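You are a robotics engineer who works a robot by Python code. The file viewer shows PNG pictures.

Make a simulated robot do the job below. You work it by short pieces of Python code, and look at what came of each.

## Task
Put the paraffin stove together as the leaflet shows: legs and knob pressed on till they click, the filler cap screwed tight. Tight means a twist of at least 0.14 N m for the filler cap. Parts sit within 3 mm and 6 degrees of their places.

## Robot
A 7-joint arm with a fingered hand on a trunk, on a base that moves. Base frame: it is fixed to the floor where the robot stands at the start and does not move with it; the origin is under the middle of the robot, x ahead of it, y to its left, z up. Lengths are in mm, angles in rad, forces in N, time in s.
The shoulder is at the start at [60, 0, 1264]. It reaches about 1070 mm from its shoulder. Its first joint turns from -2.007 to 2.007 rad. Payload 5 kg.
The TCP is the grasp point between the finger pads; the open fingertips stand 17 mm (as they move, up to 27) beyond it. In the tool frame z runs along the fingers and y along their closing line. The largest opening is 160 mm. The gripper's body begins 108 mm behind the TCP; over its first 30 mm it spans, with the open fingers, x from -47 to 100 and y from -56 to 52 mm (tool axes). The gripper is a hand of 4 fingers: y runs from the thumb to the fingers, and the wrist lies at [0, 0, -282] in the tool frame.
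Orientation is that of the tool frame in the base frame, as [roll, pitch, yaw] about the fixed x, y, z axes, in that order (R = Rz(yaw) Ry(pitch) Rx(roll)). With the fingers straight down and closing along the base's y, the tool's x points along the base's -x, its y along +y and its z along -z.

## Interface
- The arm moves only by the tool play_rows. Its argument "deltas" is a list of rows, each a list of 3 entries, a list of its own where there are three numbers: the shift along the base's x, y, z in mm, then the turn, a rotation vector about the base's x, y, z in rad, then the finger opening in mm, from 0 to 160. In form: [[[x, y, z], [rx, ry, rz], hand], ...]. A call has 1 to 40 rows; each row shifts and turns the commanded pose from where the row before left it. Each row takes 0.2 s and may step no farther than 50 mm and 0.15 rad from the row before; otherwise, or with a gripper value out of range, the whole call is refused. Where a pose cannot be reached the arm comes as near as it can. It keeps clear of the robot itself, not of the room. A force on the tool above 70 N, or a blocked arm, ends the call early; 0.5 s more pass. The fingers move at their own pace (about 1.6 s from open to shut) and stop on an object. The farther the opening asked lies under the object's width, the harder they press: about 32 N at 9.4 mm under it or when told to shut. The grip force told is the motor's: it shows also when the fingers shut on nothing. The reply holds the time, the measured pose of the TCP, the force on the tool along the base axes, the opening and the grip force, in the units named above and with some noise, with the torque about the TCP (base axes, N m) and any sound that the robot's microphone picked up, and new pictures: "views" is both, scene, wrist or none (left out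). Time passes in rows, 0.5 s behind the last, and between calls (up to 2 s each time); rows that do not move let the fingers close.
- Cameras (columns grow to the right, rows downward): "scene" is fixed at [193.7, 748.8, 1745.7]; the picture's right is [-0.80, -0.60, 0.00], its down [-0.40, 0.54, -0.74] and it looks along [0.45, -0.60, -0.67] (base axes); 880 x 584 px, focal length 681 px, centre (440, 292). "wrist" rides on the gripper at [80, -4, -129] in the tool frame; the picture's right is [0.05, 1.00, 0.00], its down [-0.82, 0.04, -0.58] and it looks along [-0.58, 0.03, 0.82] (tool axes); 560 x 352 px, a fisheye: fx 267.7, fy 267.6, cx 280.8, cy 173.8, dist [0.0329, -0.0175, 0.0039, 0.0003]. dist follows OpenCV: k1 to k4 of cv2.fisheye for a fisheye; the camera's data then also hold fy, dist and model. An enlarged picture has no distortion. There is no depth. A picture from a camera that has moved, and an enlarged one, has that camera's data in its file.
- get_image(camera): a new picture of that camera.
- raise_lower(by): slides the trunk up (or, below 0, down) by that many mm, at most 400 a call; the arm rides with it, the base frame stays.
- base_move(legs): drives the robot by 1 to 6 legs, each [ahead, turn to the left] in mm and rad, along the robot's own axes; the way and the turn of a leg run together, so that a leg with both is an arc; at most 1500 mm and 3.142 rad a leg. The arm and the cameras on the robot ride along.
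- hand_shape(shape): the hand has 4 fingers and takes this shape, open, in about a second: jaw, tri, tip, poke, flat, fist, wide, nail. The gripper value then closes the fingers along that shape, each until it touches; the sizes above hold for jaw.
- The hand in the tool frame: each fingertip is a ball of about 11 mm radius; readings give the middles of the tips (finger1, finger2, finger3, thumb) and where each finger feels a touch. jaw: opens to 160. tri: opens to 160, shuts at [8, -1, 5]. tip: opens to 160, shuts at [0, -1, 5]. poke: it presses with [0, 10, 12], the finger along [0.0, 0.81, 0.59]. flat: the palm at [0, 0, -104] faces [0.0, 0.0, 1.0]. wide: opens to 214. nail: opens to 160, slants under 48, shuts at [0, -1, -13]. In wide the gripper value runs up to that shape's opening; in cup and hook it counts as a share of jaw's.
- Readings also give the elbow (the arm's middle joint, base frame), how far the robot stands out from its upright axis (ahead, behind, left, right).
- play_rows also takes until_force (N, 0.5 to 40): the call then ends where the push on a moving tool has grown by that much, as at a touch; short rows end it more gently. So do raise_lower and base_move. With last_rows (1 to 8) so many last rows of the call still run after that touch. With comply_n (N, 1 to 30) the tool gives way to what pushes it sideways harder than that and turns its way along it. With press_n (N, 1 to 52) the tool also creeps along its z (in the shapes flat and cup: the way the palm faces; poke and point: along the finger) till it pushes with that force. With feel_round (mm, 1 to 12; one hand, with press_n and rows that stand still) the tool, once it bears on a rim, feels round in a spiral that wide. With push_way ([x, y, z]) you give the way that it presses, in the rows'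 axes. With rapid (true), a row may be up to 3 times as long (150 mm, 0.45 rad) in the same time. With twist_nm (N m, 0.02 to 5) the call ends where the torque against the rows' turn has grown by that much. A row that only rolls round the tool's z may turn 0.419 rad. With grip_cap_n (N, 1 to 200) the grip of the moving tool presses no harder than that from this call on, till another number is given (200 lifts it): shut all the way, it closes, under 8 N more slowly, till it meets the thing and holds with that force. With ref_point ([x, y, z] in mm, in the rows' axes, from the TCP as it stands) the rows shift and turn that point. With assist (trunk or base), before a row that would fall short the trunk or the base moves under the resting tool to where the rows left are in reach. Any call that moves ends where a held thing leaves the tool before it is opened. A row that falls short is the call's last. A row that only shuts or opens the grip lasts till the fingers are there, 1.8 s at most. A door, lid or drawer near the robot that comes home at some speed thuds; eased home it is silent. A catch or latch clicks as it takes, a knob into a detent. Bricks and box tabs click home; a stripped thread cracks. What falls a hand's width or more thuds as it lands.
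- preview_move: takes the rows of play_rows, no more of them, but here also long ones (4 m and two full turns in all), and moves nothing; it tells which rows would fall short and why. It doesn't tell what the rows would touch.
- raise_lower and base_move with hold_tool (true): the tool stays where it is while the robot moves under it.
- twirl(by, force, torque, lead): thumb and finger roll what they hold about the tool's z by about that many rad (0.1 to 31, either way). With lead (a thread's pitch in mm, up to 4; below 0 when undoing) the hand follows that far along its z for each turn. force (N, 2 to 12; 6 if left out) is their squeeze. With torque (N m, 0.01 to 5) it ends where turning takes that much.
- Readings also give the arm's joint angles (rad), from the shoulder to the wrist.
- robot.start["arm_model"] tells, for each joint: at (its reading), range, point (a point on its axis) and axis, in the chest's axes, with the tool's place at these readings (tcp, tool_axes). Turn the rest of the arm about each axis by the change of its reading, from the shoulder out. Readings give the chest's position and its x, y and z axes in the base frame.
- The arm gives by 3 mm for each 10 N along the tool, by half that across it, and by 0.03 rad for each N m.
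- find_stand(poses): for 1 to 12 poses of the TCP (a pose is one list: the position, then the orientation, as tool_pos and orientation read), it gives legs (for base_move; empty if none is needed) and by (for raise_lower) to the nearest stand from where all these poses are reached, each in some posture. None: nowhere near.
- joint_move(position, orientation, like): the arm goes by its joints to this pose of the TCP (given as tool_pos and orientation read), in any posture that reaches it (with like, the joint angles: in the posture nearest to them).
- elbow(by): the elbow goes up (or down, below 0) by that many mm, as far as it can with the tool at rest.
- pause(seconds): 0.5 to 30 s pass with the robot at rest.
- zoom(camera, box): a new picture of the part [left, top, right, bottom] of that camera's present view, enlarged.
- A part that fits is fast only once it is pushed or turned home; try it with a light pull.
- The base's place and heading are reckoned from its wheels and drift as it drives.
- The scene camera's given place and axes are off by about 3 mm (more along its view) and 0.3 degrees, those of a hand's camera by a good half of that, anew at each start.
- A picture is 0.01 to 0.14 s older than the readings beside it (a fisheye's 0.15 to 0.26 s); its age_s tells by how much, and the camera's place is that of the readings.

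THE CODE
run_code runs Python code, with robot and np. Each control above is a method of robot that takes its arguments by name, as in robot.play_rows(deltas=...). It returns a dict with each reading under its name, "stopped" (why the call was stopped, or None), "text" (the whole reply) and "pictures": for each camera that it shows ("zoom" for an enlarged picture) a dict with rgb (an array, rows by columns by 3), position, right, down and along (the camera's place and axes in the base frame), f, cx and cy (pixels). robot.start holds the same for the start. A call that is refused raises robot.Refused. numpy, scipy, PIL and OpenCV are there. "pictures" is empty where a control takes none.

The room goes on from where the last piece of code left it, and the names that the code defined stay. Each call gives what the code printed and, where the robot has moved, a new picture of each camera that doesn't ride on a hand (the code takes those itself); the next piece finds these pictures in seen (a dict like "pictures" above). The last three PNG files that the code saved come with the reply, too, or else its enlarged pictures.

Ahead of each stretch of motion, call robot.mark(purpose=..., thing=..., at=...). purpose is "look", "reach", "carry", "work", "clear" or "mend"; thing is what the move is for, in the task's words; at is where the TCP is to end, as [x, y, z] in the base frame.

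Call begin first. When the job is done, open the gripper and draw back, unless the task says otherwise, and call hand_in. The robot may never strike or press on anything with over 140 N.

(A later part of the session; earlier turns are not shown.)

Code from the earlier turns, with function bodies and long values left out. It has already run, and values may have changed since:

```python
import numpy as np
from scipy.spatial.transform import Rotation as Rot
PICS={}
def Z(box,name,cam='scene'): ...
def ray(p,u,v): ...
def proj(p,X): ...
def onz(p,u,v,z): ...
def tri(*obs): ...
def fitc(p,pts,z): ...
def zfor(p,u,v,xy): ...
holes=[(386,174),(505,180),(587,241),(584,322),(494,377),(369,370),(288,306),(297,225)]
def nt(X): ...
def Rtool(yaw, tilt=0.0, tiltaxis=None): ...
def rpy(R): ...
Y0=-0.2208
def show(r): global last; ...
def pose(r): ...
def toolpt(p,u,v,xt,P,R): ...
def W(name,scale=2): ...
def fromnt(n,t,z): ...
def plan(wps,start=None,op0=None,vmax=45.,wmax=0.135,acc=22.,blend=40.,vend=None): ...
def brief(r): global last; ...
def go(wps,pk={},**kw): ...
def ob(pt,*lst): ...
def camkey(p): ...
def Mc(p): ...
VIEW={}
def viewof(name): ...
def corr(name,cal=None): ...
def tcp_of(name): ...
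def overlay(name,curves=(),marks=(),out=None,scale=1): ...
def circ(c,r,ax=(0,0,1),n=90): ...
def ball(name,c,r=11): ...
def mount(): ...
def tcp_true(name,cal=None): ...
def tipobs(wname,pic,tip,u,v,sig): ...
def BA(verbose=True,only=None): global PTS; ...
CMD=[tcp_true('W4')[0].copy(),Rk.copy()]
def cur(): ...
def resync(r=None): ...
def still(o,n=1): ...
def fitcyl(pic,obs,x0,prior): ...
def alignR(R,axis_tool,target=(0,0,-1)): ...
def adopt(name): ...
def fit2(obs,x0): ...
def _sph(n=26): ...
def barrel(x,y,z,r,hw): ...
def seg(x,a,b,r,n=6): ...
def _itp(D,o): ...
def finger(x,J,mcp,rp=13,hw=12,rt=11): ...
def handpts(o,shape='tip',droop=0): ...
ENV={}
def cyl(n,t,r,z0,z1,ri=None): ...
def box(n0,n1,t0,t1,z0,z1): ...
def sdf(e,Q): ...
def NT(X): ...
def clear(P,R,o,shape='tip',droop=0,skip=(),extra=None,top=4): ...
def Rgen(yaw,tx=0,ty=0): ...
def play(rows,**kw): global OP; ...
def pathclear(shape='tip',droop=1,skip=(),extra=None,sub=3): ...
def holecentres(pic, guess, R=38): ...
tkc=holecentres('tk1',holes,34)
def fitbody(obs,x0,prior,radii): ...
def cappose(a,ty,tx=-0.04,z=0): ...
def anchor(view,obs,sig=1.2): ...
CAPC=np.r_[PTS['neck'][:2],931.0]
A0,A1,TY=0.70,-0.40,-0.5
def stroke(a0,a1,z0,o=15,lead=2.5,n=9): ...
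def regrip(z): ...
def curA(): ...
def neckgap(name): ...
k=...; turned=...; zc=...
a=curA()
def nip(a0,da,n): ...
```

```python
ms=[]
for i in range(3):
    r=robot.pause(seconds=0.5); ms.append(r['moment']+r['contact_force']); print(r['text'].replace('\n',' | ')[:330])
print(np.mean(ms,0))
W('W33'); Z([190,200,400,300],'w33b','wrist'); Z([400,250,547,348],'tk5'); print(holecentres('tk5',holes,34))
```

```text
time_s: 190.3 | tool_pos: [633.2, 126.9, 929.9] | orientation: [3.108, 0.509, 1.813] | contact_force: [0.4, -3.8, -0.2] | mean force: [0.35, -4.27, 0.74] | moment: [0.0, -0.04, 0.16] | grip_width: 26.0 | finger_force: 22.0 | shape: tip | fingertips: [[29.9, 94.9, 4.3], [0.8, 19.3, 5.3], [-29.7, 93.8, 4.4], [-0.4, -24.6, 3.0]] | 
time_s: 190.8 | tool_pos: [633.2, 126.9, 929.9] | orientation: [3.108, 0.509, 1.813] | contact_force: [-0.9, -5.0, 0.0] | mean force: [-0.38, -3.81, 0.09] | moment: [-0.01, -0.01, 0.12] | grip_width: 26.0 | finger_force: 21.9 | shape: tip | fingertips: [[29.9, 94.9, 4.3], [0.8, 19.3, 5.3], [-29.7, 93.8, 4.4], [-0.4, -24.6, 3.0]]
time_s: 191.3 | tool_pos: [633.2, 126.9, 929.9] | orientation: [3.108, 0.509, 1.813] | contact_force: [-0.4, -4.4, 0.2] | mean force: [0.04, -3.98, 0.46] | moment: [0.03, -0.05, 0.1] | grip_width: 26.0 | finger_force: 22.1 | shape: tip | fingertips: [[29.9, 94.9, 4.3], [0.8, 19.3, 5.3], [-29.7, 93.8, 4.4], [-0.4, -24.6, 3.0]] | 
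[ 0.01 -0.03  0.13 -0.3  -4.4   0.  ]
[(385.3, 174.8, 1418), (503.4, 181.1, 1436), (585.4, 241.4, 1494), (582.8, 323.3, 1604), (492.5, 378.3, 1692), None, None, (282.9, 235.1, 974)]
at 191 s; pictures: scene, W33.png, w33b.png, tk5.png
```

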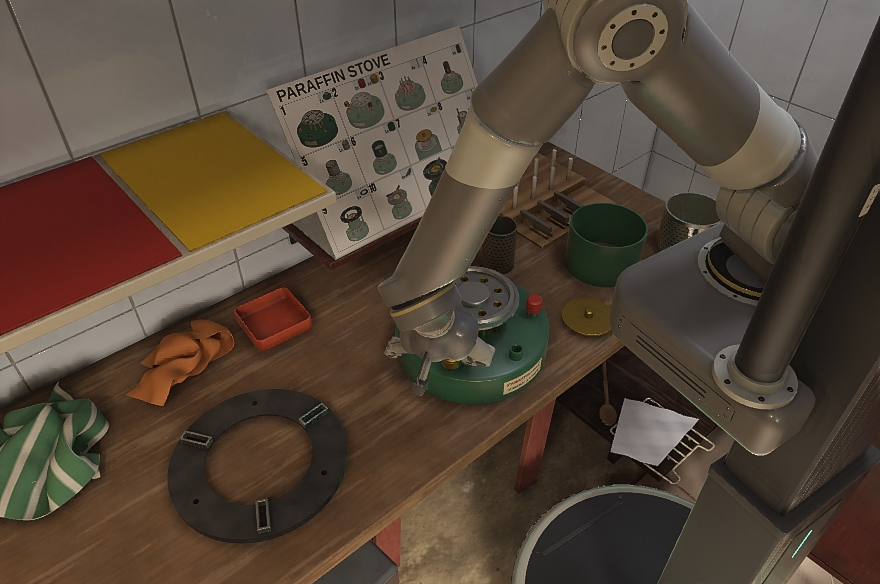

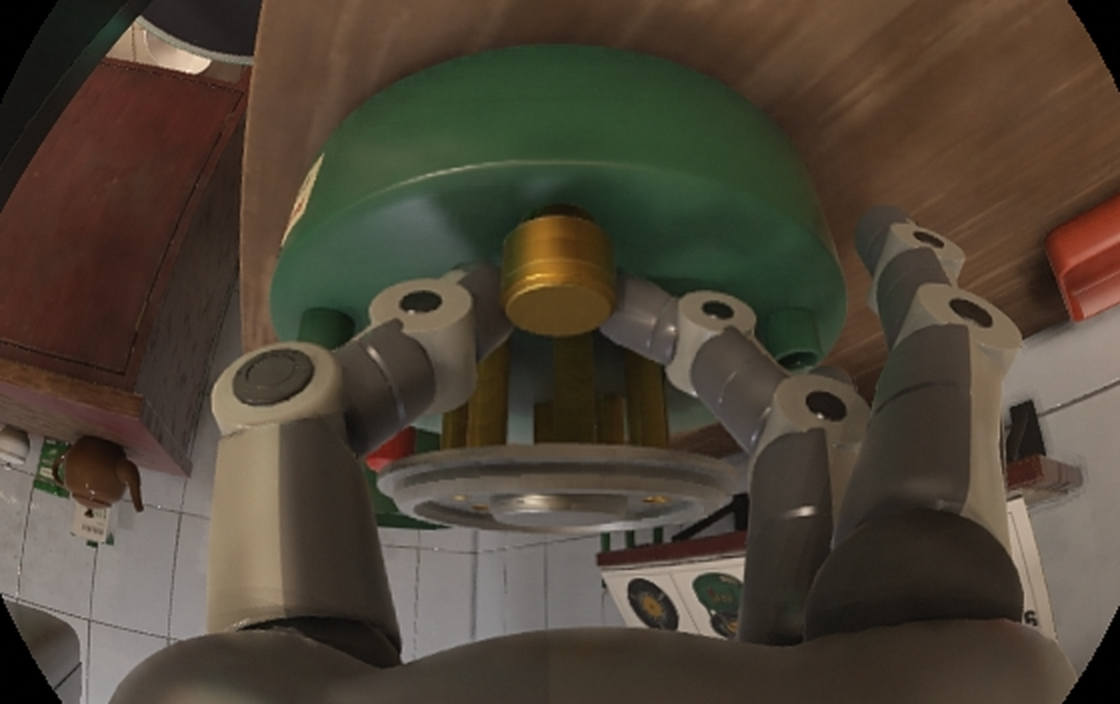

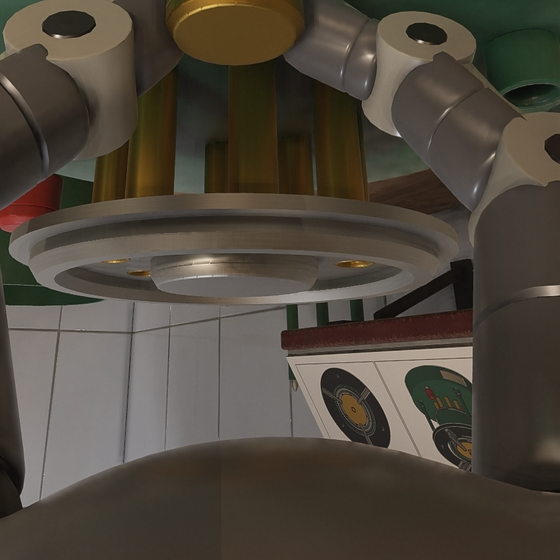

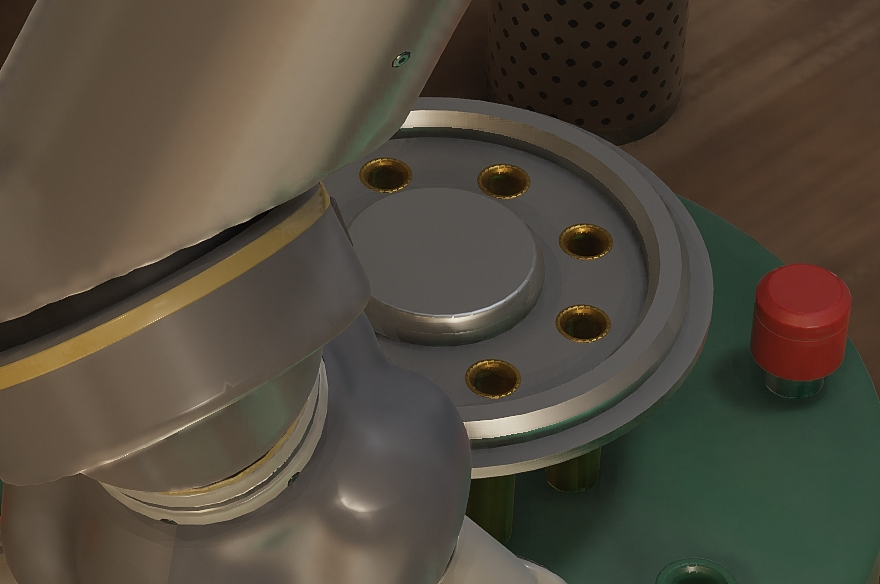

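```python
capT=np.r_[PTS['neck'][:2]+[0.2,0.2],931.9]
VIEW['w32a']='w33'
anchor('w33',[('w32a',280,379,capT)])
P33,R33=tcp_true('W33'); print(P33,last['tool_pos'],R33.T@(capT-P33))
CMD[0]=P33.copy(); CMD[1]=R33.copy(); CAPC=np.r_[capT[:2],924.0]; ENV['cap']=cyl(*nt(capT)[:2],15.6,911,932)
wps=[(*cappose(a,TY),42,0) for a in np.linspace(curA(),0.55,4)[1:]]
rows=plan(wps,op0=42,wmax=0.14,acc=30); print(pathclear(droop=0,skip=('neck',)))
for a in(0.55,0.2,0,-0.1): print(a,clear(*cappose(a,TY),28,droop=1,skip=('neck','cap'),top=3))
r=play(still(42,1)+rows)
W('W34'); Z([240,95,320,185],'w34a','wrist')
P34,R34=tcp_true('W34'); overlay('w34a',[circ(capT,14)],[P34+R34@[0,-1.3,4.5]])
```

```text
anchor w33 [0.714, 1.5023, -2.6714, 0.0003, 0.0, 0.0001] max px 0.2
[632.57 129.2  928.65] [633.2, 126.9, 929.8] [ 4.28 -0.9  -6.13]
[(5.0, 3, 'cap', 'thtip'), (5.7, 3, 'tank', 'thtip'), (16.4, 6, 'plate', 'th')]
0.55 [(6.7, 'tank', 'thtip'), (16.4, 'plate', 'th'), (25.5, 'platering', 'th')]
0.2 [(6.7, 'tank', 'thtip'), (28.2, 'plate', 'th'), (35.9, 'sockA', 'f3tip')]
0 [(6.7, 'tank', 'thtip'), (18.9, 'sockA', 'f3tip'), (32.3, 'plate', 'th')]
-0.1 [(6.7, 'tank', 'thtip'), (12.6, 'sockA', 'f3tip'), (32.9, 'plate', 'f2')]
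time_s: 194.6 | tool_pos: [630.2, 136.8, 930.1] | orientation: [3.091, 0.491, 2.397] | contact_force: [0.8, 0.8, -0.2] | moment: [-0.01, 0.02, 0.03] | grip_width: 42.4 | finger_force: 0.0 | fingertips: [[30.5, 124.2, -14.3], [-0.6, 31.2, 6.0], [-30.2, 124.5, -14.4], [-0.3, -33.7, 3.7]] | joint angles: [-1.585, 0.67, -0.417, 2.33, -1.056, 0.337, 0.925] | joints allow a turn about the tool's z of: [2.269, -4.014]
   meas-cmd [ 1.18 -0.92  2.1 ] [0.009, 0.003, -0.003]
at 195 s; pictures: scene, W34.png, w34a.png, w34a_o.png
```

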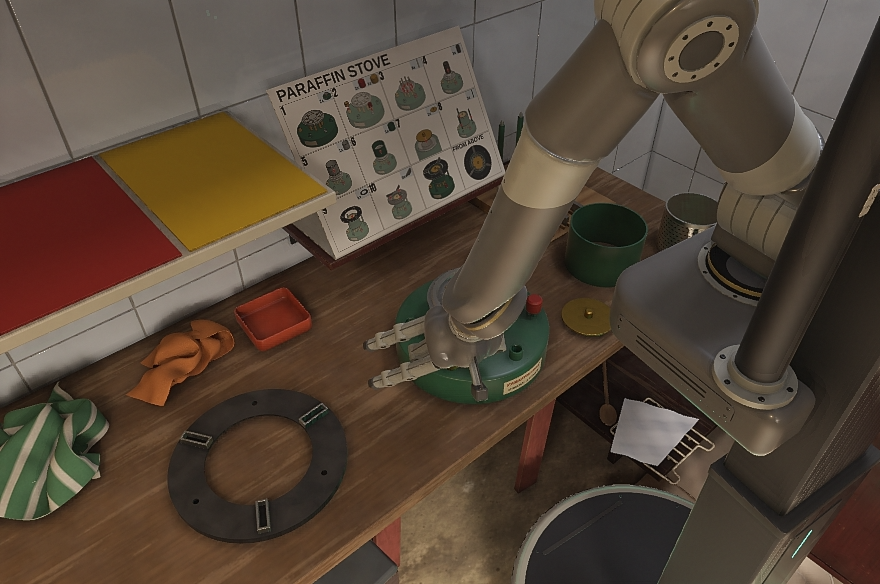

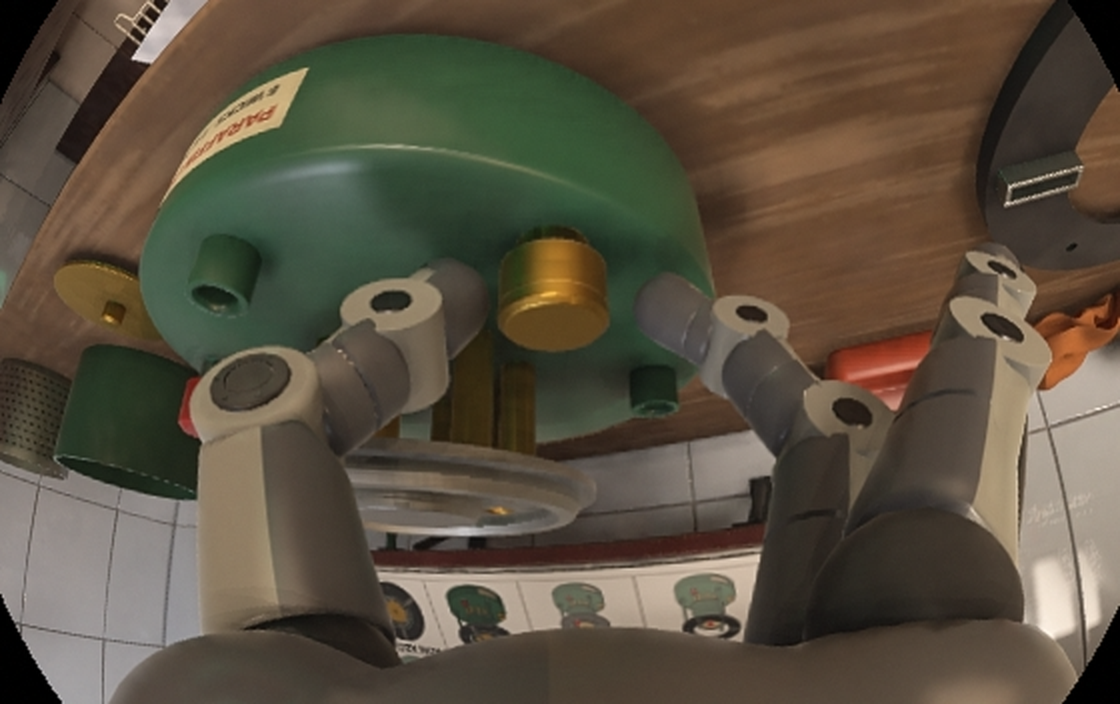

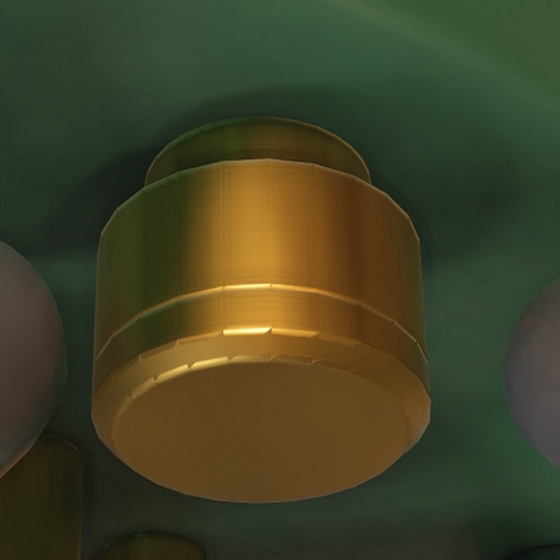

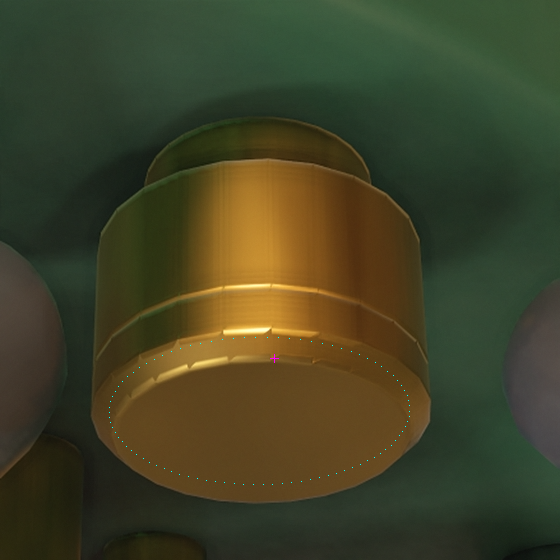

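```python
d=CMD[1]@[0,-1.8,0]
r=play([[list(map(float,d)),[0,0,0],42.]]+still(15,1),grip_cap_n=28)
r=play(nip(0.55,0.05,4)+still(15,2))
```

```text
time_s: 196.1 | tool_pos: [629.4, 133.3, 928.5] | orientation: [3.091, 0.491, 2.397] | contact_force: [0.5, -2.4, -0.4] | moment: [0.03, -0.02, -0.02] | grip_width: 27.0 | finger_force: 28.2 | fingertips: [[29.5, 109.9, -2.0], [-0.2, 22.4, 5.1], [-29.9, 110.8, -3.0], [-0.2, -25.2, 4.4]] | touch: [-, [1.6, 14.9, 4.4], -, [2.1, -16.0, 3.0]] | joint angles: [-1.59, 0.672, -0.424, 2.335, -1.059, 0.328, 0.935] | joints allow a turn about the tool's z of: [2.269, -4.014]
   meas-cmd [ 1.56 -3.07  0.57] [0.009, 0.003, -0.003]
time_s: 197.4 | tool_pos: [629.2, 133.4, 928.4] | orientation: [3.1, 0.5, 2.208] | contact_force: [0.5, -3.7, 0.8] | mean force: [0.66, -2.99, -0.07] | moment: [-0.05, 0.02, 0.24] | grip_width: 27.0 | finger_force: 28.0 | fingertips: [[30.0, 95.1, 3.9], [-0.2, 22.4, 5.1], [-30.2, 96.3, 3.9], [-0.2, -26.7, 4.9]] | touch: [-, [0.8, 14.9, 4.0], -, [1.0, -16.6, 3.6]] | joint angles: [-1.484, 0.675, -0.316, 2.257, -0.915, 0.494, 0.852] | joints allow a turn about the tool's z of: [2.443, -4.014]
   meas-cmd [ 0.89 -3.09  0.47] [-0.002, 0.003, 0.004]
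at 197 s; pictures: scene
```

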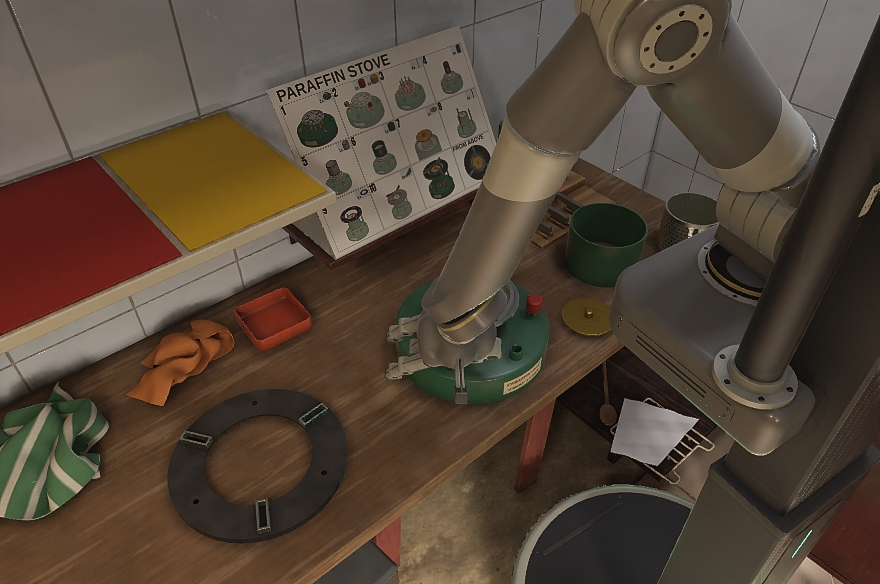

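```python
TXW=-0.07
def Rpsi(psi,ty=0.,tx=TXW): return Rgen(Y0+1.5*np.pi+psi,tx,ty)
PINCH=np.array([0,-0.3,4.6])
SH=np.array([275.5,-58.5,1263.])
def reach(P,R): return np.linalg.norm(P-282*R[:,2]-SH)
order=['wf0','wf1','wf2','wf3','wb0','wb1','wb2','wb3']
psis=np.arange(-3.7,2.11,0.2); tys=np.arange(-0.6,0.61,0.15)
TAB={}
for i,w in enumerate(order):
    c=np.r_[PTS[w][:2],912.]; M=np.zeros((len(tys),len(psis)))
    for a,ty in enumerate(tys):
        for b,psi in enumerate(psis):
            R=Rpsi(psi,ty); P=c-R@PINCH; sk=order[:i+1]
            M[a,b]=min(clear(P,R,26,droop=0,skip=sk,top=1)[0][0],clear(P,R,8,droop=1,skip=sk,top=1)[0][0],clear(P+[0,0,35],R,8,droop=1,skip=sk,top=1)[0][0],clear(P+[0,0,35],R,26,droop=0,skip=sk,top=1)[0][0])
            if reach(P,R)>765: M[a,b]=-99
    TAB[w]=M
    print(w,'     '+' '.join('%4.1f'%p for p in psis))
    for a,ty in enumerate(tys): print('  %5.2f  '%ty+' '.join('   .' if v<2 else '%4d'%v for v in M[a]))
```

```text
.    .    .    .    .    .    .    .    .    .
wf3      -3.7 -3.5 -3.3 -3.1 -2.9 -2.7 -2.5 -2.3 -2.1 -1.9 -1.7 -1.5 -1.3 -1.1 -0.9 -0.7 -0.5 -0.3 -0.1  0.1  0.3  0.5  0.7  0.9  1.1  1.3  1.5  1.7  1.9  2.1
  -0.60    16    9    4    .    .    .    .    .    .    .    .    .    .    .    .    .    .    .    .    .    .    .    .    .    .    .    .    .    .    .
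  -0.45    14    7    3    .    .    .    .    .    .    .    .    .    .    .    .    .    .    .    .    .    .    .    .    .    .    .    .    .    .    .
  -0.30    10    4    .    .    .    .    4    .    .    .    .    .    .    .    .    .    .    .    .    .    .    .    .    .    .    .    .    .    .    .
  -0.15     4    2    .    .    .    .    .    .    .    .    .    .    .    .    .    .    .    .    .    .    .    .    .    .    .    .    .    .    .    .
   0.00     .    .    .    .    .    .    .    .    .    .    .    .    .    .    .    .    .    .    .    .    .    .    .    .    .    .    .    .    .    .
   0.15     .    .    .    .    .    .    .    .    .    .    .    .    .    .    .    .    .    .    .    .    .    .    .    .    .    .    .    .    .    .
   0.30     .    .    .    .    .    .    .    .    .    .    .    .    .    .    .    .    .    .    .    .    .    .    .    .    .    .    .    .    .    .
   0.45     .    .    .    .    .    .    .    .    .    .    .    .    .    .    .    .    .    .    .    .    .    .    .    .    .    .    .    .    .    .
   0.60     .    .    .    .    .    .    .    .    .    .    .    .    .    2    .    .    .    .    .    .    .    .    .    .    .    .    .    .    .    .
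wb0      -3.7 -3.5 -3.3 -3.1 -2.9 -2.7 -2.5 -2.3 -2.1 -1.9 -1.7 -1.5 -1.3 -1.1 -0.9 -0.7 -0.5 -0.3 -0.1  0.1  0.3  0.5  0.7  0.9  1.1  1.3  1.5  1.7  1.9  2.1
  -0.60    32    .    .    .    .    .    .    .    .    .    .    .    .    .    .    .    .    .    .    .    .    .    .    .    .    .    4    8   12   18
  -0.45    33    .    .    .    .    .    .    .    .    .    .    .    .    .    .    .    .    .    .    .    .    .    .    .    .    .    4    7    8   18
  -0.30    33    .    .    .    .    .    .    .    .    .    .    .    .    .    .    .    .    .    .    .    .    .    .    .    .    .    4    7    4   16
  -0.15    33   33    .    .    .    .    .    .    .    .    .    .    .    .    .    .    .    .    .    .    .    .    3    .    .    .    5    6    2   15
   0.00    30   25   17   11    9    9    .    .    .    6    7    7    6    8   10    2    .    .    .    .    .    .    .    .    .    .    2    5    .   13
   0.15    11    6    .    .    3    .    .    .    7    4    6    7    7   11   18    4    .    .    .    .    .    .    .    .    .    .    .    .    .    .
   0.30     .    .    .    .    2    .    .    2    8    2    5    8    8   14   21    7    .    .    .    .    .    .    .    .    .    .    .    .    .    .
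   0.45     .    .    .    .    .    .    .    7    4    2    5    8   10   16   24   10    .    .    .    .    .    .    .    .    .    .    .    .    .    .
   0.60     .    .    .    .    .    .    .    9    .    2    5    9   12   18   26   13    2    .    .    .    .    .    .    .    .    .    .    .    .    .
wb1      -3.7 -3.5 -3.3 -3.1 -2.9 -2.7 -2.5 -2.3 -2.1 -1.9 -1.7 -1.5 -1.3 -1.1 -0.9 -0.7 -0.5 -0.3 -0.1  0.1  0.3  0.5  0.7  0.9  1.1  1.3  1.5  1.7  1.9  2.1
  -0.60    20   12    .    .    .    .    .    .    .    .    .    .    .    .    .    .    .    .    .    .    .    .    .    .    .    .    4    8   12   18
  -0.45    18   10    .    .    .    .    .    .    .    .    .    .    .    .    .    .    .    .    .    .    .    .    .    .    .    .    4    8    9   18
  -0.30    16    7    .    .    .    .    .    .    .    .    .    .    .    .    .    .    .    .    .    .    .    .    .    .    .    .    4    7    5   17
  -0.15     7    5    .    .    .    .    .    .    .    .    .    .    .    .    .    .    .    .    .    .    .    .    .    .    .    .    5    6    3   15
   0.00     .    .    .    .    .    .    .    .    .    6    7    7    6    5    .    .    .    .    .    .    .    .    .    .    .    .    2    5    2    5
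   0.15     .    .    .    .    .    .    .    .    8    4    6    8    7   12   12    3    .    .    .    .    .    .    .    .    .    .    .    .    .    .
   0.30     .    .    .    .    2    .    .    3    8    2    6    8    9   14   22    7    .    .    .    .    .    .    .    .    .    .    .    .    .    .
   0.45     .    .    .    .    .    .    .    9    4    2    6    8   10   17   24   10    .    .    .    .    .    .    .    .    .    .    .    .    .    .
   0.60     .    .    .    .    .    .    .    9    .    2    5    9   12   19   25   14    2    .    .    .    .    .    .    .    .    .    .    .    .    .
wb2      -3.7 -3.5 -3.3 -3.1 -2.9 -2.7 -2.5 -2.3 -2.1 -1.9 -1.7 -1.5 -1.3 -1.1 -0.9 -0.7 -0.5 -0.3 -0.1  0.1  0.3  0.5  0.7  0.9  1.1  1.3  1.5  1.7  1.9  2.1
  -0.60     .    .    .    .    .    .    .    .    .    .    .    .    .    .    .    .    .    .    .    .    .    .    .    .    .    .    .    .    .    .
  -0.45     .    .    .    .    .    .    .    .    .    .    .    .    .    .    .    .    .    .    .    .    .    .    .    .    .    .    .    .    .    .
  -0.30     .    .    .    .    .    .    .    .    .    .    .    .    .    .    .    .    .    .    .    .    .    .    .    .    .    .    .    .    .    .
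  -0.15     .    4    .    .    .    .    .    .    .    .    .    .    .    .    .    .    .    .    .    .    .    .    .    .    .    .    .    .    .    .
   0.00     .    .    .    .    .    .    .    .    .    6    7    5    .    .    .    .    .    .    .    .    .    .    .    .    .    .    .    .    .    .
   0.15     .    .    .    .    .    .    .    .    8    4    6    8    .    .    .    2    .    .    .    .    .    .    .    .    .    .    .    .    .    .
   0.30     .    .    .    .    .    .    .    2    7    3    6    8    6    .    .    .    .    .    .    .    .    .    .    .    .    .    .    .    .    .
   0.45     .    .    .    .    .    .    .    .    .    2    6    9   10    .    .    .    .    .    .    .    .    .    .    .    .    .    .    .    .    .
   0.60     .    .    .    .    .    .    .    .    .    2    6    9   12    .    .    .    .    .    .    .    .    .    .    .    .    .    .    .    .    .
wb3      -3.7 -3.5 -3.3 -3.1 -2.9 -2.7 -2.5 -2.3 -2.1 -1.9 -1.7 -1.5 -1.3 -1.1 -0.9 -0.7 -0.5 -0.3 -0.1  0.1  0.3  0.5  0.7  0.9  1.1  1.3  1.5  1.7  1.9  2.1
  -0.60     .    .    .    .    .    .    .    .    .    .    .    .    .    .    .    .    .    .    .    .    .    .    .    .    .    .    .    .    .    .
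  -0.45     .    .    .    .    .    .    .    .    .    .    .    .    .    .    .    .    .    .    .    .    .    .    .    .    .    .    .    .    .    .
  -0.30     .    .    .    .    .    .    .    .    .    .    .    .    .    .    .    .    .    .    .    .    .    .    .    .    .    .    .    .    .    .
  -0.15     .    .    .    .    .    .    .    .    .    .    .    .    .    .    .    .    .    .    .    .    .    .    .    .    .    .    .    .    .    .
   0.00     .    .    .    .    .    .    .    .    .    .    .    .    .    .    .    .    .    .    .    .    .    .    .    .    .    .    .    .    .    .
   0.15     .    .    .    .    .    .    .    .    .    .    .    .    .    .    .    .    .    .    .    .    .    .    .    .    .    .    .    .    .    .
   0.30     .    .    .    .    .    .    .    .    .    .    .    .    .    .    .    .    .    .    .    .    .    .    .    .    .    .    .    .    .    .
   0.45     .    .    .    .    .    .    .    .    .    .    .    .    .    .    .    .    .    .    .    .    .    .    .    .    .    .    .    .    .    .
   0.60     .    .    .    .    .    .    .    .    .    .    .    .    .    .    .    .    .    .    .    .    .    .    .    .    .    .    .    .    .    .
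at 197 s; pictures: none, as the robot has not moved
```

```python
for a,b in(((222,455),(113,156)),((225,421),(114,203)),((215,408),(109,209))):
    X,e=tri((corr('t1'),*a),(corr('w3f'),*b)); print(nt(X),e)
print('side edge',[nt(onz(corr('w3e'),u,v,z)) for u,v,z in[(165,492,968),(558,502,968),(170,525,985),(558,533,985)]])
print([nt(onz(corr('S0'),460,27,z)) for z in(1235,1240,1245,1250)])
def search(w,sk,psis,tys,txs=(TXW,),zc=912.,o=(26,8),lift=35,top=6,rmax=770):
    c=np.r_[PTS[w][:2],zc]; out=[]
    for psi in psis:
        for ty in tys:
            for tx in txs:
                R=Rpsi(psi,ty,tx); P=c-R@PINCH
                m=clear(P,R,o[0],droop=0,skip=sk,top=1)[0]
                if m[0]>-3: m=min(m,clear(P,R,o[1],droop=1,skip=sk,top=1)[0],clear(P+[0,0,lift],R,o[1],droop=1,skip=sk,top=1)[0],clear(P+[0,0,lift],R,o[0],droop=0,skip=sk,top=1)[0])
                if reach(P,R)<rmax: out.append((m[0],round(float(psi),2),round(float(ty),2),tx,m[1],m[2],round(reach(P,R))))
    return sorted(out,reverse=True)[:top]
for i,w in enumerate(order):
    if w in('wf3','wb2','wb3'):
        print(w)
        for x in search(w,order[:i+1],np.arange(-4.2,2.11,0.15),np.arange(-1.05,1.06,0.15),top=8,rmax=900): print('  ',x)
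for w in order[:3]:
    print(w,'     '+' '.join('%4.1f'%p for p in psis))
    for a,ty in enumerate(tys): print('  %5.2f  '%ty+' '.join('   .' if v<2 else '%4d'%v for v in TAB[w][a]))
```

```text
[ 852.76 -117.8   965.68] [0.02, 0.02]
[ 851.39 -114.75  982.44] [1.44, 1.44]
[ 854.35 -114.19  985.57] [0.02, 0.02]
side edge [array([1049.28, -119.48,  968.  ]), array([ 870.65, -121.89,  968.  ]), array([1040.2 , -118.69,  985.  ]), array([ 870.38, -122.09,  985.  ])]
[array([1020.17, -130.77, 1235.  ]), array([1010.44, -121.95, 1240.  ]), array([1000.71, -113.13, 1245.  ]), array([ 990.98, -104.31, 1250.  ])]
wf3
   (17.2, -3.75, -0.6, -0.07, 'inner', 'f3tip', 609)
   (16.3, -3.75, -0.75, -0.07, 'wb2', 'th', 612)
   (15.1, -3.75, -0.9, -0.07, 'wb2', 'th', 618)
   (15.0, -3.9, -0.9, -0.07, 'inner', 'f3tip', 586)
   (12.9, -3.75, -0.45, -0.07, 'inner', 'f3tip', 610)
   (12.6, -3.6, -0.6, -0.07, 'wb3', 'th', 633)
   (12.5, -3.75, -1.05, -0.07, 'sup0', 'cam', 628)
   (12.0, -3.9, -0.75, -0.07, 'inner', 'f3tip', 583)
wb2
   (16.1, -1.35, 1.05, -0.07, 'block', 'f3tip', 524)
   (15.4, -1.35, 0.9, -0.07, 'wb3', 'th', 525)
   (13.8, -1.35, 0.75, -0.07, 'wb3', 'th', 534)
   (12.4, -1.5, 1.05, -0.07, 'wb3', 'th', 503)
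   (11.9, -1.35, 0.6, -0.07, 'wb3', 'th', 551)
   (11.8, -3.9, -0.9, -0.07, 'sup2', 'f1tip', 659)
   (11.5, -3.75, -1.05, -0.07, 'sup2', 'f1tip', 701)
   (11.4, -1.5, 0.9, -0.07, 'wb3', 'th', 506)
wb3
   (-0.7, -3.3, -0.45, -0.07, 'leg1', 'palm', 709)
   (-1.0, -3.3, -0.3, -0.07, 'leg1', 'palm', 698)
   (-3.0, -1.05, 0.9, -0.07, 'shelf', 'th', 544)
   (-3.0, -1.5, 0.9, -0.07, 'shelf', 'th', 482)
   (-3.3, -3.6, -0.6, -0.07, 'leg1', 'th', 675)
   (-3.6, -1.05, 1.05, -0.07, 'leg0', 'f1tip', 548)
   (-3.6, -1.05, 0.75, -0.07, 'shelf', 'th', 547)
   (-3.6, -1.2, 0.9, -0.07, 'leg0', 'f1tip', 518)
wf0      -3.7 -3.5 -3.3 -3.1 -2.9 -2.7 -2.5 -2.3 -2.1 -1.9 -1.7 -1.5 -1.3 -1.1 -0.9 -0.7 -0.5 -0.3 -0.1  0.1  0.3  0.5  0.7  0.9  1.1  1.3  1.5  1.7  1.9  2.1
  -0.60    15    8    .    .    .    .    .    .    .    .    .    .    .    .    .    .    .    .    .    .    .    .    .    .    .    .    4    8   11   18
  -0.45    13    6    3    .    .    .    .    .    .    .    .    .    .    .    .    .    3    .    .    .    .    3    .    .    2    .    4    7    8   18
  -0.30    11    3    .    .    .    .    .    .    .    .    8    7    .    .    .   13    5    .    .    .    .    7    .    .    7    .    4    7    4   17
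  -0.15     9    .    .    .    .    .    9   17   15    8    8    7    .    .    5   14    6    .    .    .    .    8    .    2    9    .    5    6    2   15
   0.00     8    .    .    .    .    2   11   18   13    6    7    7    6    9   18   15    7    .    .    .    .    7    .    .   10    .    5    5    .   13
   0.15     6    .    .    .    .    4   12   20   10    4    6    7    7   12   20   16    8    .    .    .    .    6    .    .   10    .    2    4    .   12
   0.30     3    .    .    .    .    6   14   17    7    2    6    8    8   14   22   18   10    3    .    .    .    3    .    .    .    .    .    .    .   10
   0.45     .    .    .    .    3    8   16   13    4    2    6    8   10   16   23   18   11    5    .    .    .    .    .    .    .    .    .    .    .    .
   0.60     .    .    .    .    5   11   15    9    .    2    5    9   12   19   23   18   13    6    2    .    .    .    .    .    .    .    .    .    .    .
wf1      -3.7 -3.5 -3.3 -3.1 -2.9 -2.7 -2.5 -2.3 -2.1 -1.9 -1.7 -1.5 -1.3 -1.1 -0.9 -0.7 -0.5 -0.3 -0.1  0.1  0.3  0.5  0.7  0.9  1.1  1.3  1.5  1.7  1.9  2.1
  -0.60    15    8    4    .    .    .    .    .    .    .    .    .    .    .    .    .    .    .    .    .    .    .    .    .    .    .    4    8   11   18
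  -0.45    13    6    3    .    .    .    .    .    .    .    .    .    .    .    .    .    .    .    .    .    .    .    .    .    2    .    4    7    8   18
  -0.30    11    3    .    .    .    .    6    4    2    .    .    .    .    .    .    .    .    .    .    .    .    4    .    .    7    .    4    6    4   16
  -0.15     9    .    .    .    .    .    9   16   14    .    .    .    .    2    6   11    .    .    .    .    .    3    .    2    9    .    5    6    2   15
   0.00     7    .    .    .    .    2   11   18   12    6    6    7    5    9   18   11    5    .    .    .    .    2    .    .   10    .    5    5    .   13
   0.15     6    .    .    .    .    4   12   19   10    4    6    7    6    9   18   11    6    .    .    .    .    .    .    .   10    .    2    4    .   12
   0.30     3    .    .    .    .    6   14   16    7    2    5    7    8   10   18   11    7    .    .    .    .    .    .    .    9    4    .    3    .    3
   0.45     .    .    .    .    3    8   16   13    4    2    5    8   10   11   18   11    9    .    .    .    .    .    .    .    .    .    .    .    .    .
   0.60     .    .    .    .    4   10   15    8    .    2    5    9   12   12   18   10    9    .    .    .    .    .    .    .    .    .    .    .    .    .
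wf2      -3.7 -3.5 -3.3 -3.1 -2.9 -2.7 -2.5 -2.3 -2.1 -1.9 -1.7 -1.5 -1.3 -1.1 -0.9 -0.7 -0.5 -0.3 -0.1  0.1  0.3  0.5  0.7  0.9  1.1  1.3  1.5  1.7  1.9  2.1
  -0.60    15    8    4    .    .    .    .    .    .    .    .    .    .    .    .    .    .    .    .    .    .    .    .    .    .    .    .    .    .    .
  -0.45    13    6    3    .    .    .    .    .    .    .    .    .    .    .    .    .    .    .    .    .    .    .    .    .    .    .    .    .    .    .
  -0.30    11    3    .    .    .    .    6    .    .    .    .    .    .    .    .    .    .    .    .    .    .    5    .    .    .    .    .    .    .    .
  -0.15     9    .    .    .    .    .    8    .    .    .    .    .    .    .    .    .    .    .    .    .    .    4    .    .    .    .    .    .    .    .
   0.00     8    .    .    .    .    2   10   18   12    6    7    7    6    9    .    .    4    .    .    .    .    3    .    .    .    .    .    .    .    .
   0.15     6    .    .    .    .    4   12   18   10    4    6    7    7   10    2    .    5    .    .    .    .    .    .    .    .    .    .    .    .    .
   0.30     .    .    .    .    .    2    3    9    7    2    6    8    8   10    .    .    4    .    .    .    .    .    .    .    .    .    .    .    .    .
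   0.45     .    .    .    .    .    .    .    4    4    2    6    8   10   10    .    .    .    .    .    .    .    .    .    .    .    .    .    .    .    .
   0.60     .    .    .    .    .    .    .    3    .    2    5    9   12   10    .    .    .    .    .    .    .    .    .    .    .    .    .    .    .    .
at 197 s; pictures: none, as the robot has not moved
```

```python
ENV['shelf']=box(850,1050,-120,330,965,985)
for x in search('wb3',order,np.arange(-3.9,-2.9,0.08),np.arange(-0.9,-0.1,0.1),txs=(-0.07,0.0,0.06,0.12),lift=26,top=10): print(x)
Rw=Rpsi(-1.52,0.1)
for i,w in enumerate(order): print(w,search(w,order[:i+1],[-1.52],[0.1]))
def wickpose(w,R,z=912.): return np.r_[PTS[w][:2],z]-R@PINCH
P=CMD[0].copy(); R=CMD[1].copy(); Gw=wickpose('wf0',Rw)
wps=[(P-R[:,2]*45+[0,0,25],None,42,25),(fromnt(640,150,1050),Rpsi(0.2,-0.2),36,80),(fromnt(780,-250,1030),Rpsi(-1.3,0.1),26,70),(Gw+[0,0,75],Rw,26,30),(Gw+[0,0,32],Rw,26)]
rows=plan(wps,op0=42); print(len(rows),pathclear(droop=0,skip=('neck',)),robot.preview_move(deltas=rows)['text'])
robot.mark(purpose='clear',thing='filler cap',at=[float(v) for v in wps[0][0]])
r=play(still(42,1))
robot.mark(purpose='reach',thing='wick',at=[float(v) for v in Gw])
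r=play(rows)
W('W35'); Z([190,60,370,240],'w35a','wrist'); Z([400,300,510,400],'h35')
```

```text
(4.6, -3.58, -0.9, 0.12, 'sup2', 'f1tip', 661)
(4.5, -3.34, -0.4, 0.12, 'leg1', 'th', 653)
(2.9, -3.34, -0.4, 0.06, 'leg1', 'th', 668)
(2.9, -3.58, -0.8, 0.12, 'leaflet', 'f3', 651)
(2.8, -3.26, -0.5, 0.12, 'leg1', 'th', 673)
(2.7, -3.58, -0.9, 0.06, 'leg1', 'th', 671)
(2.4, -3.34, -0.3, 0.12, 'leg2', 'th', 644)
(2.4, -3.34, -0.3, 0.06, 'leg2', 'th', 660)
(2.3, -3.26, -0.4, 0.12, 'leg2', 'th', 662)
(2.3, -3.26, -0.4, 0.06, 'leg2', 'th', 676)
wf0 [(8.0, -1.52, 0.1, -0.07, 'wf1', 'th', 655)]
wf1 [(7.8, -1.52, 0.1, -0.07, 'wf2', 'th', 626)]
wf2 [(8.0, -1.52, 0.1, -0.07, 'wf3', 'th', 603)]
wf3 [(-21.5, -1.52, 0.1, -0.07, 'shelf', 'th', 584)]
wb0 [(7.9, -1.52, 0.1, -0.07, 'wb1', 'th', 698)]
wb1 [(8.2, -1.52, 0.1, -0.07, 'wb2', 'th', 671)]
wb2 [(8.3, -1.52, 0.1, -0.07, 'wb3', 'th', 649)]
wb3 [(-21.5, -1.52, 0.1, -0.07, 'shelf', 'th', 632)]
24 [(3.8, 1, 'cap', 'f2tip'), (9.4, 1, 'tank', 'thtip'), (17.7, 24, 'wf0', 'thtip'), (21.5, 4, 'platering', 'thtip'), (21.9, 2, 'plate', 'th')] every row is in reach
fingertips at the last pose, as now bent (base frame): [[787.0, -629.0, 955.0], [771.0, -552.0, 946.0], [728.0, -620.0, 949.0], [779.0, -505.0, 944.0]]
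time_s: 198.9 | tool_pos: [629.4, 135.3, 929.8] | orientation: [3.097, 0.498, 2.202] | contact_force: [0.0, -0.7, 0.2] | mean force: [0.32, -0.88, -0.36] | moment: [-0.01, -0.02, -0.02] | grip_width: 43.0 | finger_force: 0.0 | fingertips: [[29.0, 118.2, -9.7], [0.1, 31.1, 6.0], [-30.5, 123.7, -13.6], [0.8, -33.8, 3.2]] | joint angles: [-1.482, 0.674, -0.314, 2.253, -0.909, 0.501, 0.852] | joints allow a turn about the tool's z of: [2.443, -4.014]
   meas-cmd [ 1.09 -1.19  1.87] [0.001, 0.002, -0.001]
time_s: 204.3 | tool_pos: [774.4, -530.6, 949.3] | orientation: [3.073, -0.105, -0.167] | contact_force: [-0.1, -0.5, 0.0] | moment: [-0.02, -0.01, 0.02] | grip_width: 25.1 | finger_force: 0.1 | fingertips: [[30.1, 124.7, -14.6], [-0.4, 23.4, 6.9], [-29.9, 122.6, -13.4], [0.4, -26.0, 3.9]] | joint angles: [0.101, 0.991, -0.485, 1.377, 0.337, 0.913, 0.386] | joints allow a turn about the tool's z of: [3.142, -4.189]
   meas-cmd [ 0.28 -1.41  0.71] [0.001, -0.005, -0.004]
at 204 s; pictures: scene, W35.png, w35a.png, h35.png
```

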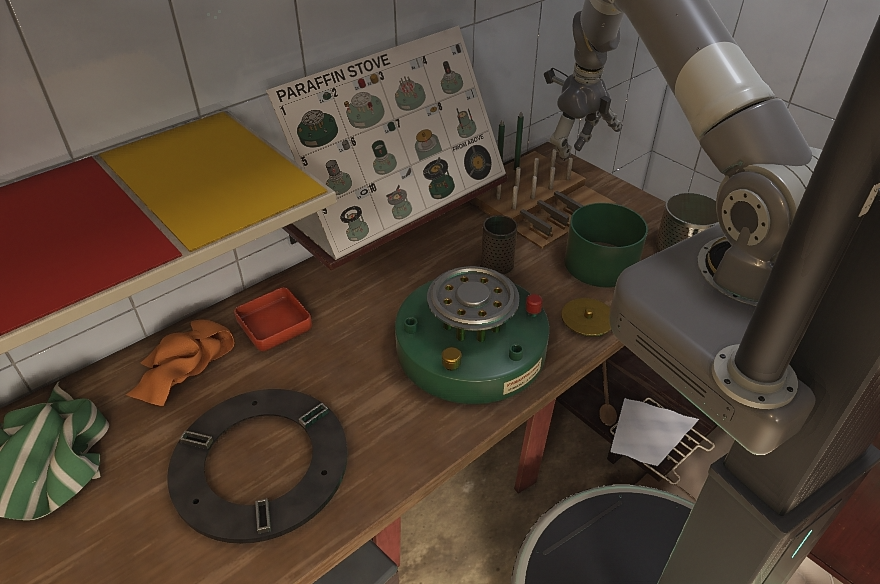

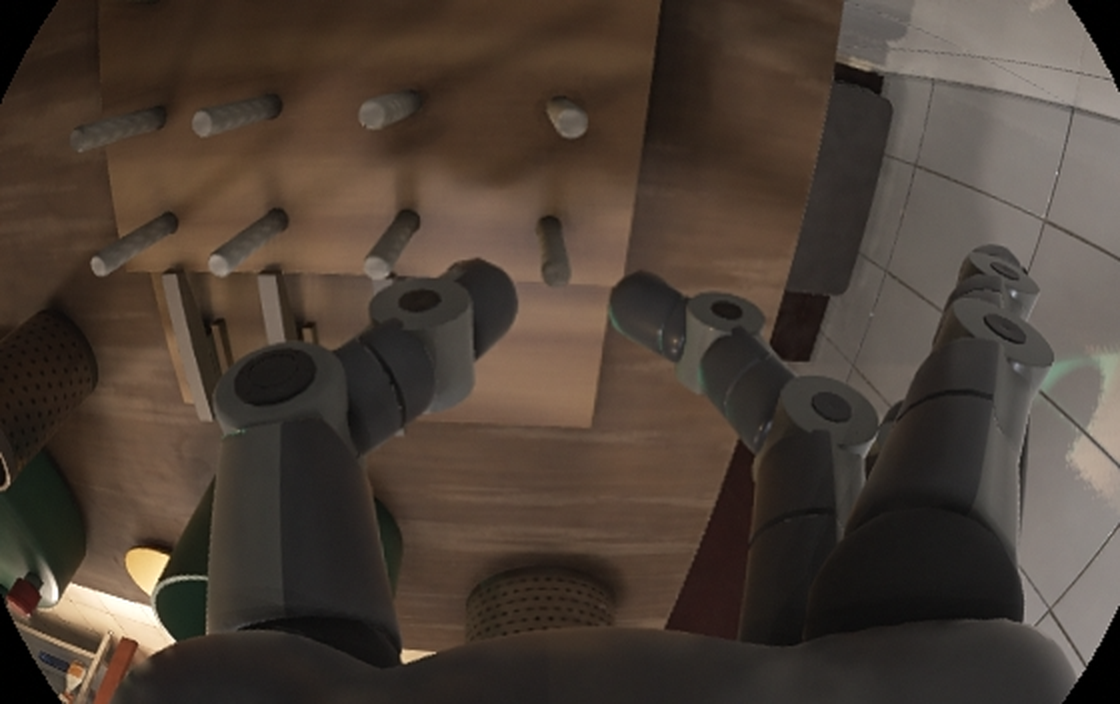

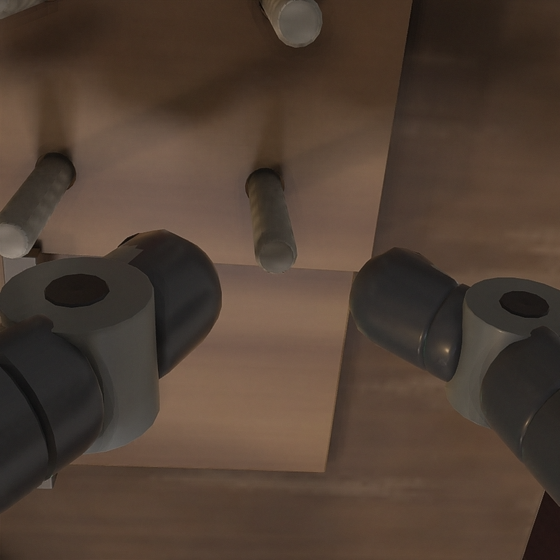

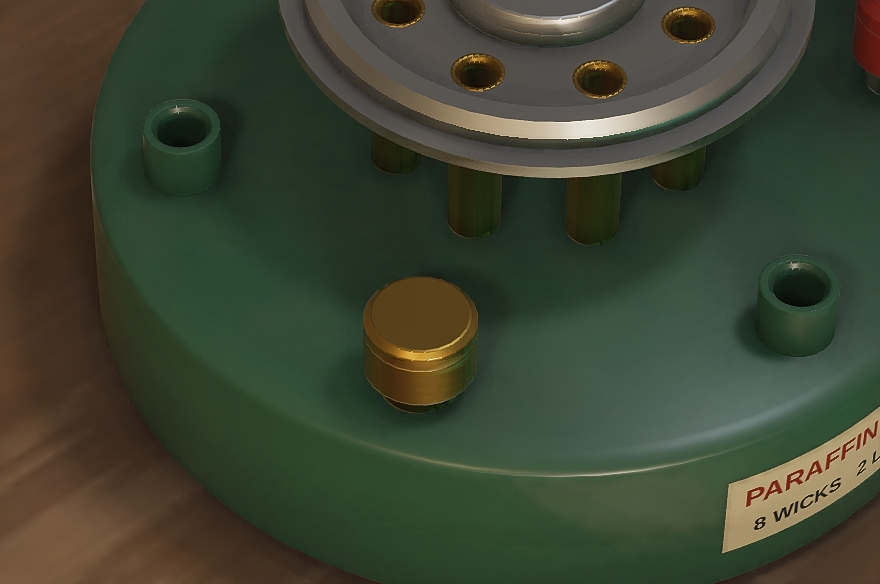

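```python
Z([400,250,547,348],'tk6'); hc6=holecentres('tk6',holes,34)
H=[PTS['h%d'%i]+onz(corr('tk6'),*hc6[i][:2],965.17)-onz(corr('tk1'),*tkc[i][:2],965.17) for i in range(8)]
print([nt(H[i]-PTS['h%d'%i])[:2].round(2).tolist() for i in range(8)])
def Wob(pic,d): return [(pic,u/2-.25,v/2-.25,PTS[k]) for k,(u,v) in d.items()]
anchor('w35',[('w35a',276,256,PTS['wf0']),('w35a',298,24,PTS['wb0']),('w35a',10,241,PTS['wf1']),('w35a',325,471,PTS['lt1'])]+Wob('W35',dict(wb1=(372,115),wb2=(204,123),wf2=(219,263),wf3=(99,266))))
P,R=tcp_true('W35'); print(P,CMD[0],Rot.from_matrix(R@CMD[1].T).as_rotvec().round(4).tolist())
CMD[0]=P.copy()
r=play(plan([(Gw,Rw,26)],vmax=20,acc=12,vend=8)+still(0,1),grip_cap_n=8)
W('W36'); Z([230,80,330,180],'w36a','wrist')
```

```text
[[0.05, 0.27], [0.07, 0.29], [-0.0, 0.32], [0.07, 0.4], [0.11, 0.43], [0.21, 0.37], [0.19, 0.28], [0.19, 0.22]]
anchor w35 [-0.0057, 0.6751, -0.7099, 0.0004, -0.0003, 0.0006] max px 2.1
[ 774.99 -529.12  949.02] [ 774.12 -529.19  948.59] [0.0005, -0.0048, -0.0038]
time_s: 207.1 | tool_pos: [773.4, -530.9, 916.4] | orientation: [3.072, -0.104, -0.164] | contact_force: [-0.7, 0.3, -0.1] | moment: [0.0, 0.0, -0.03] | grip_width: 3.4 | finger_force: 7.8 | fingertips: [[30.8, 108.6, -2.7], [0.3, 11.8, 7.2], [-29.5, 105.2, -0.1], [0.1, -15.9, 4.2]] | touch: [-, [-0.1, 3.9, 5.2], -, [1.3, -5.8, 4.8]] | joint angles: [0.115, 1.04, -0.463, 1.37, 0.37, 0.859, 0.387] | joints allow a turn about the tool's z of: [3.142, -4.189]
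   meas-cmd [-0.72 -1.71 -0.19] [0.0, -0.004, -0.001]
at 207 s; pictures: scene, tk6.png, W36.png, w36a.png
```

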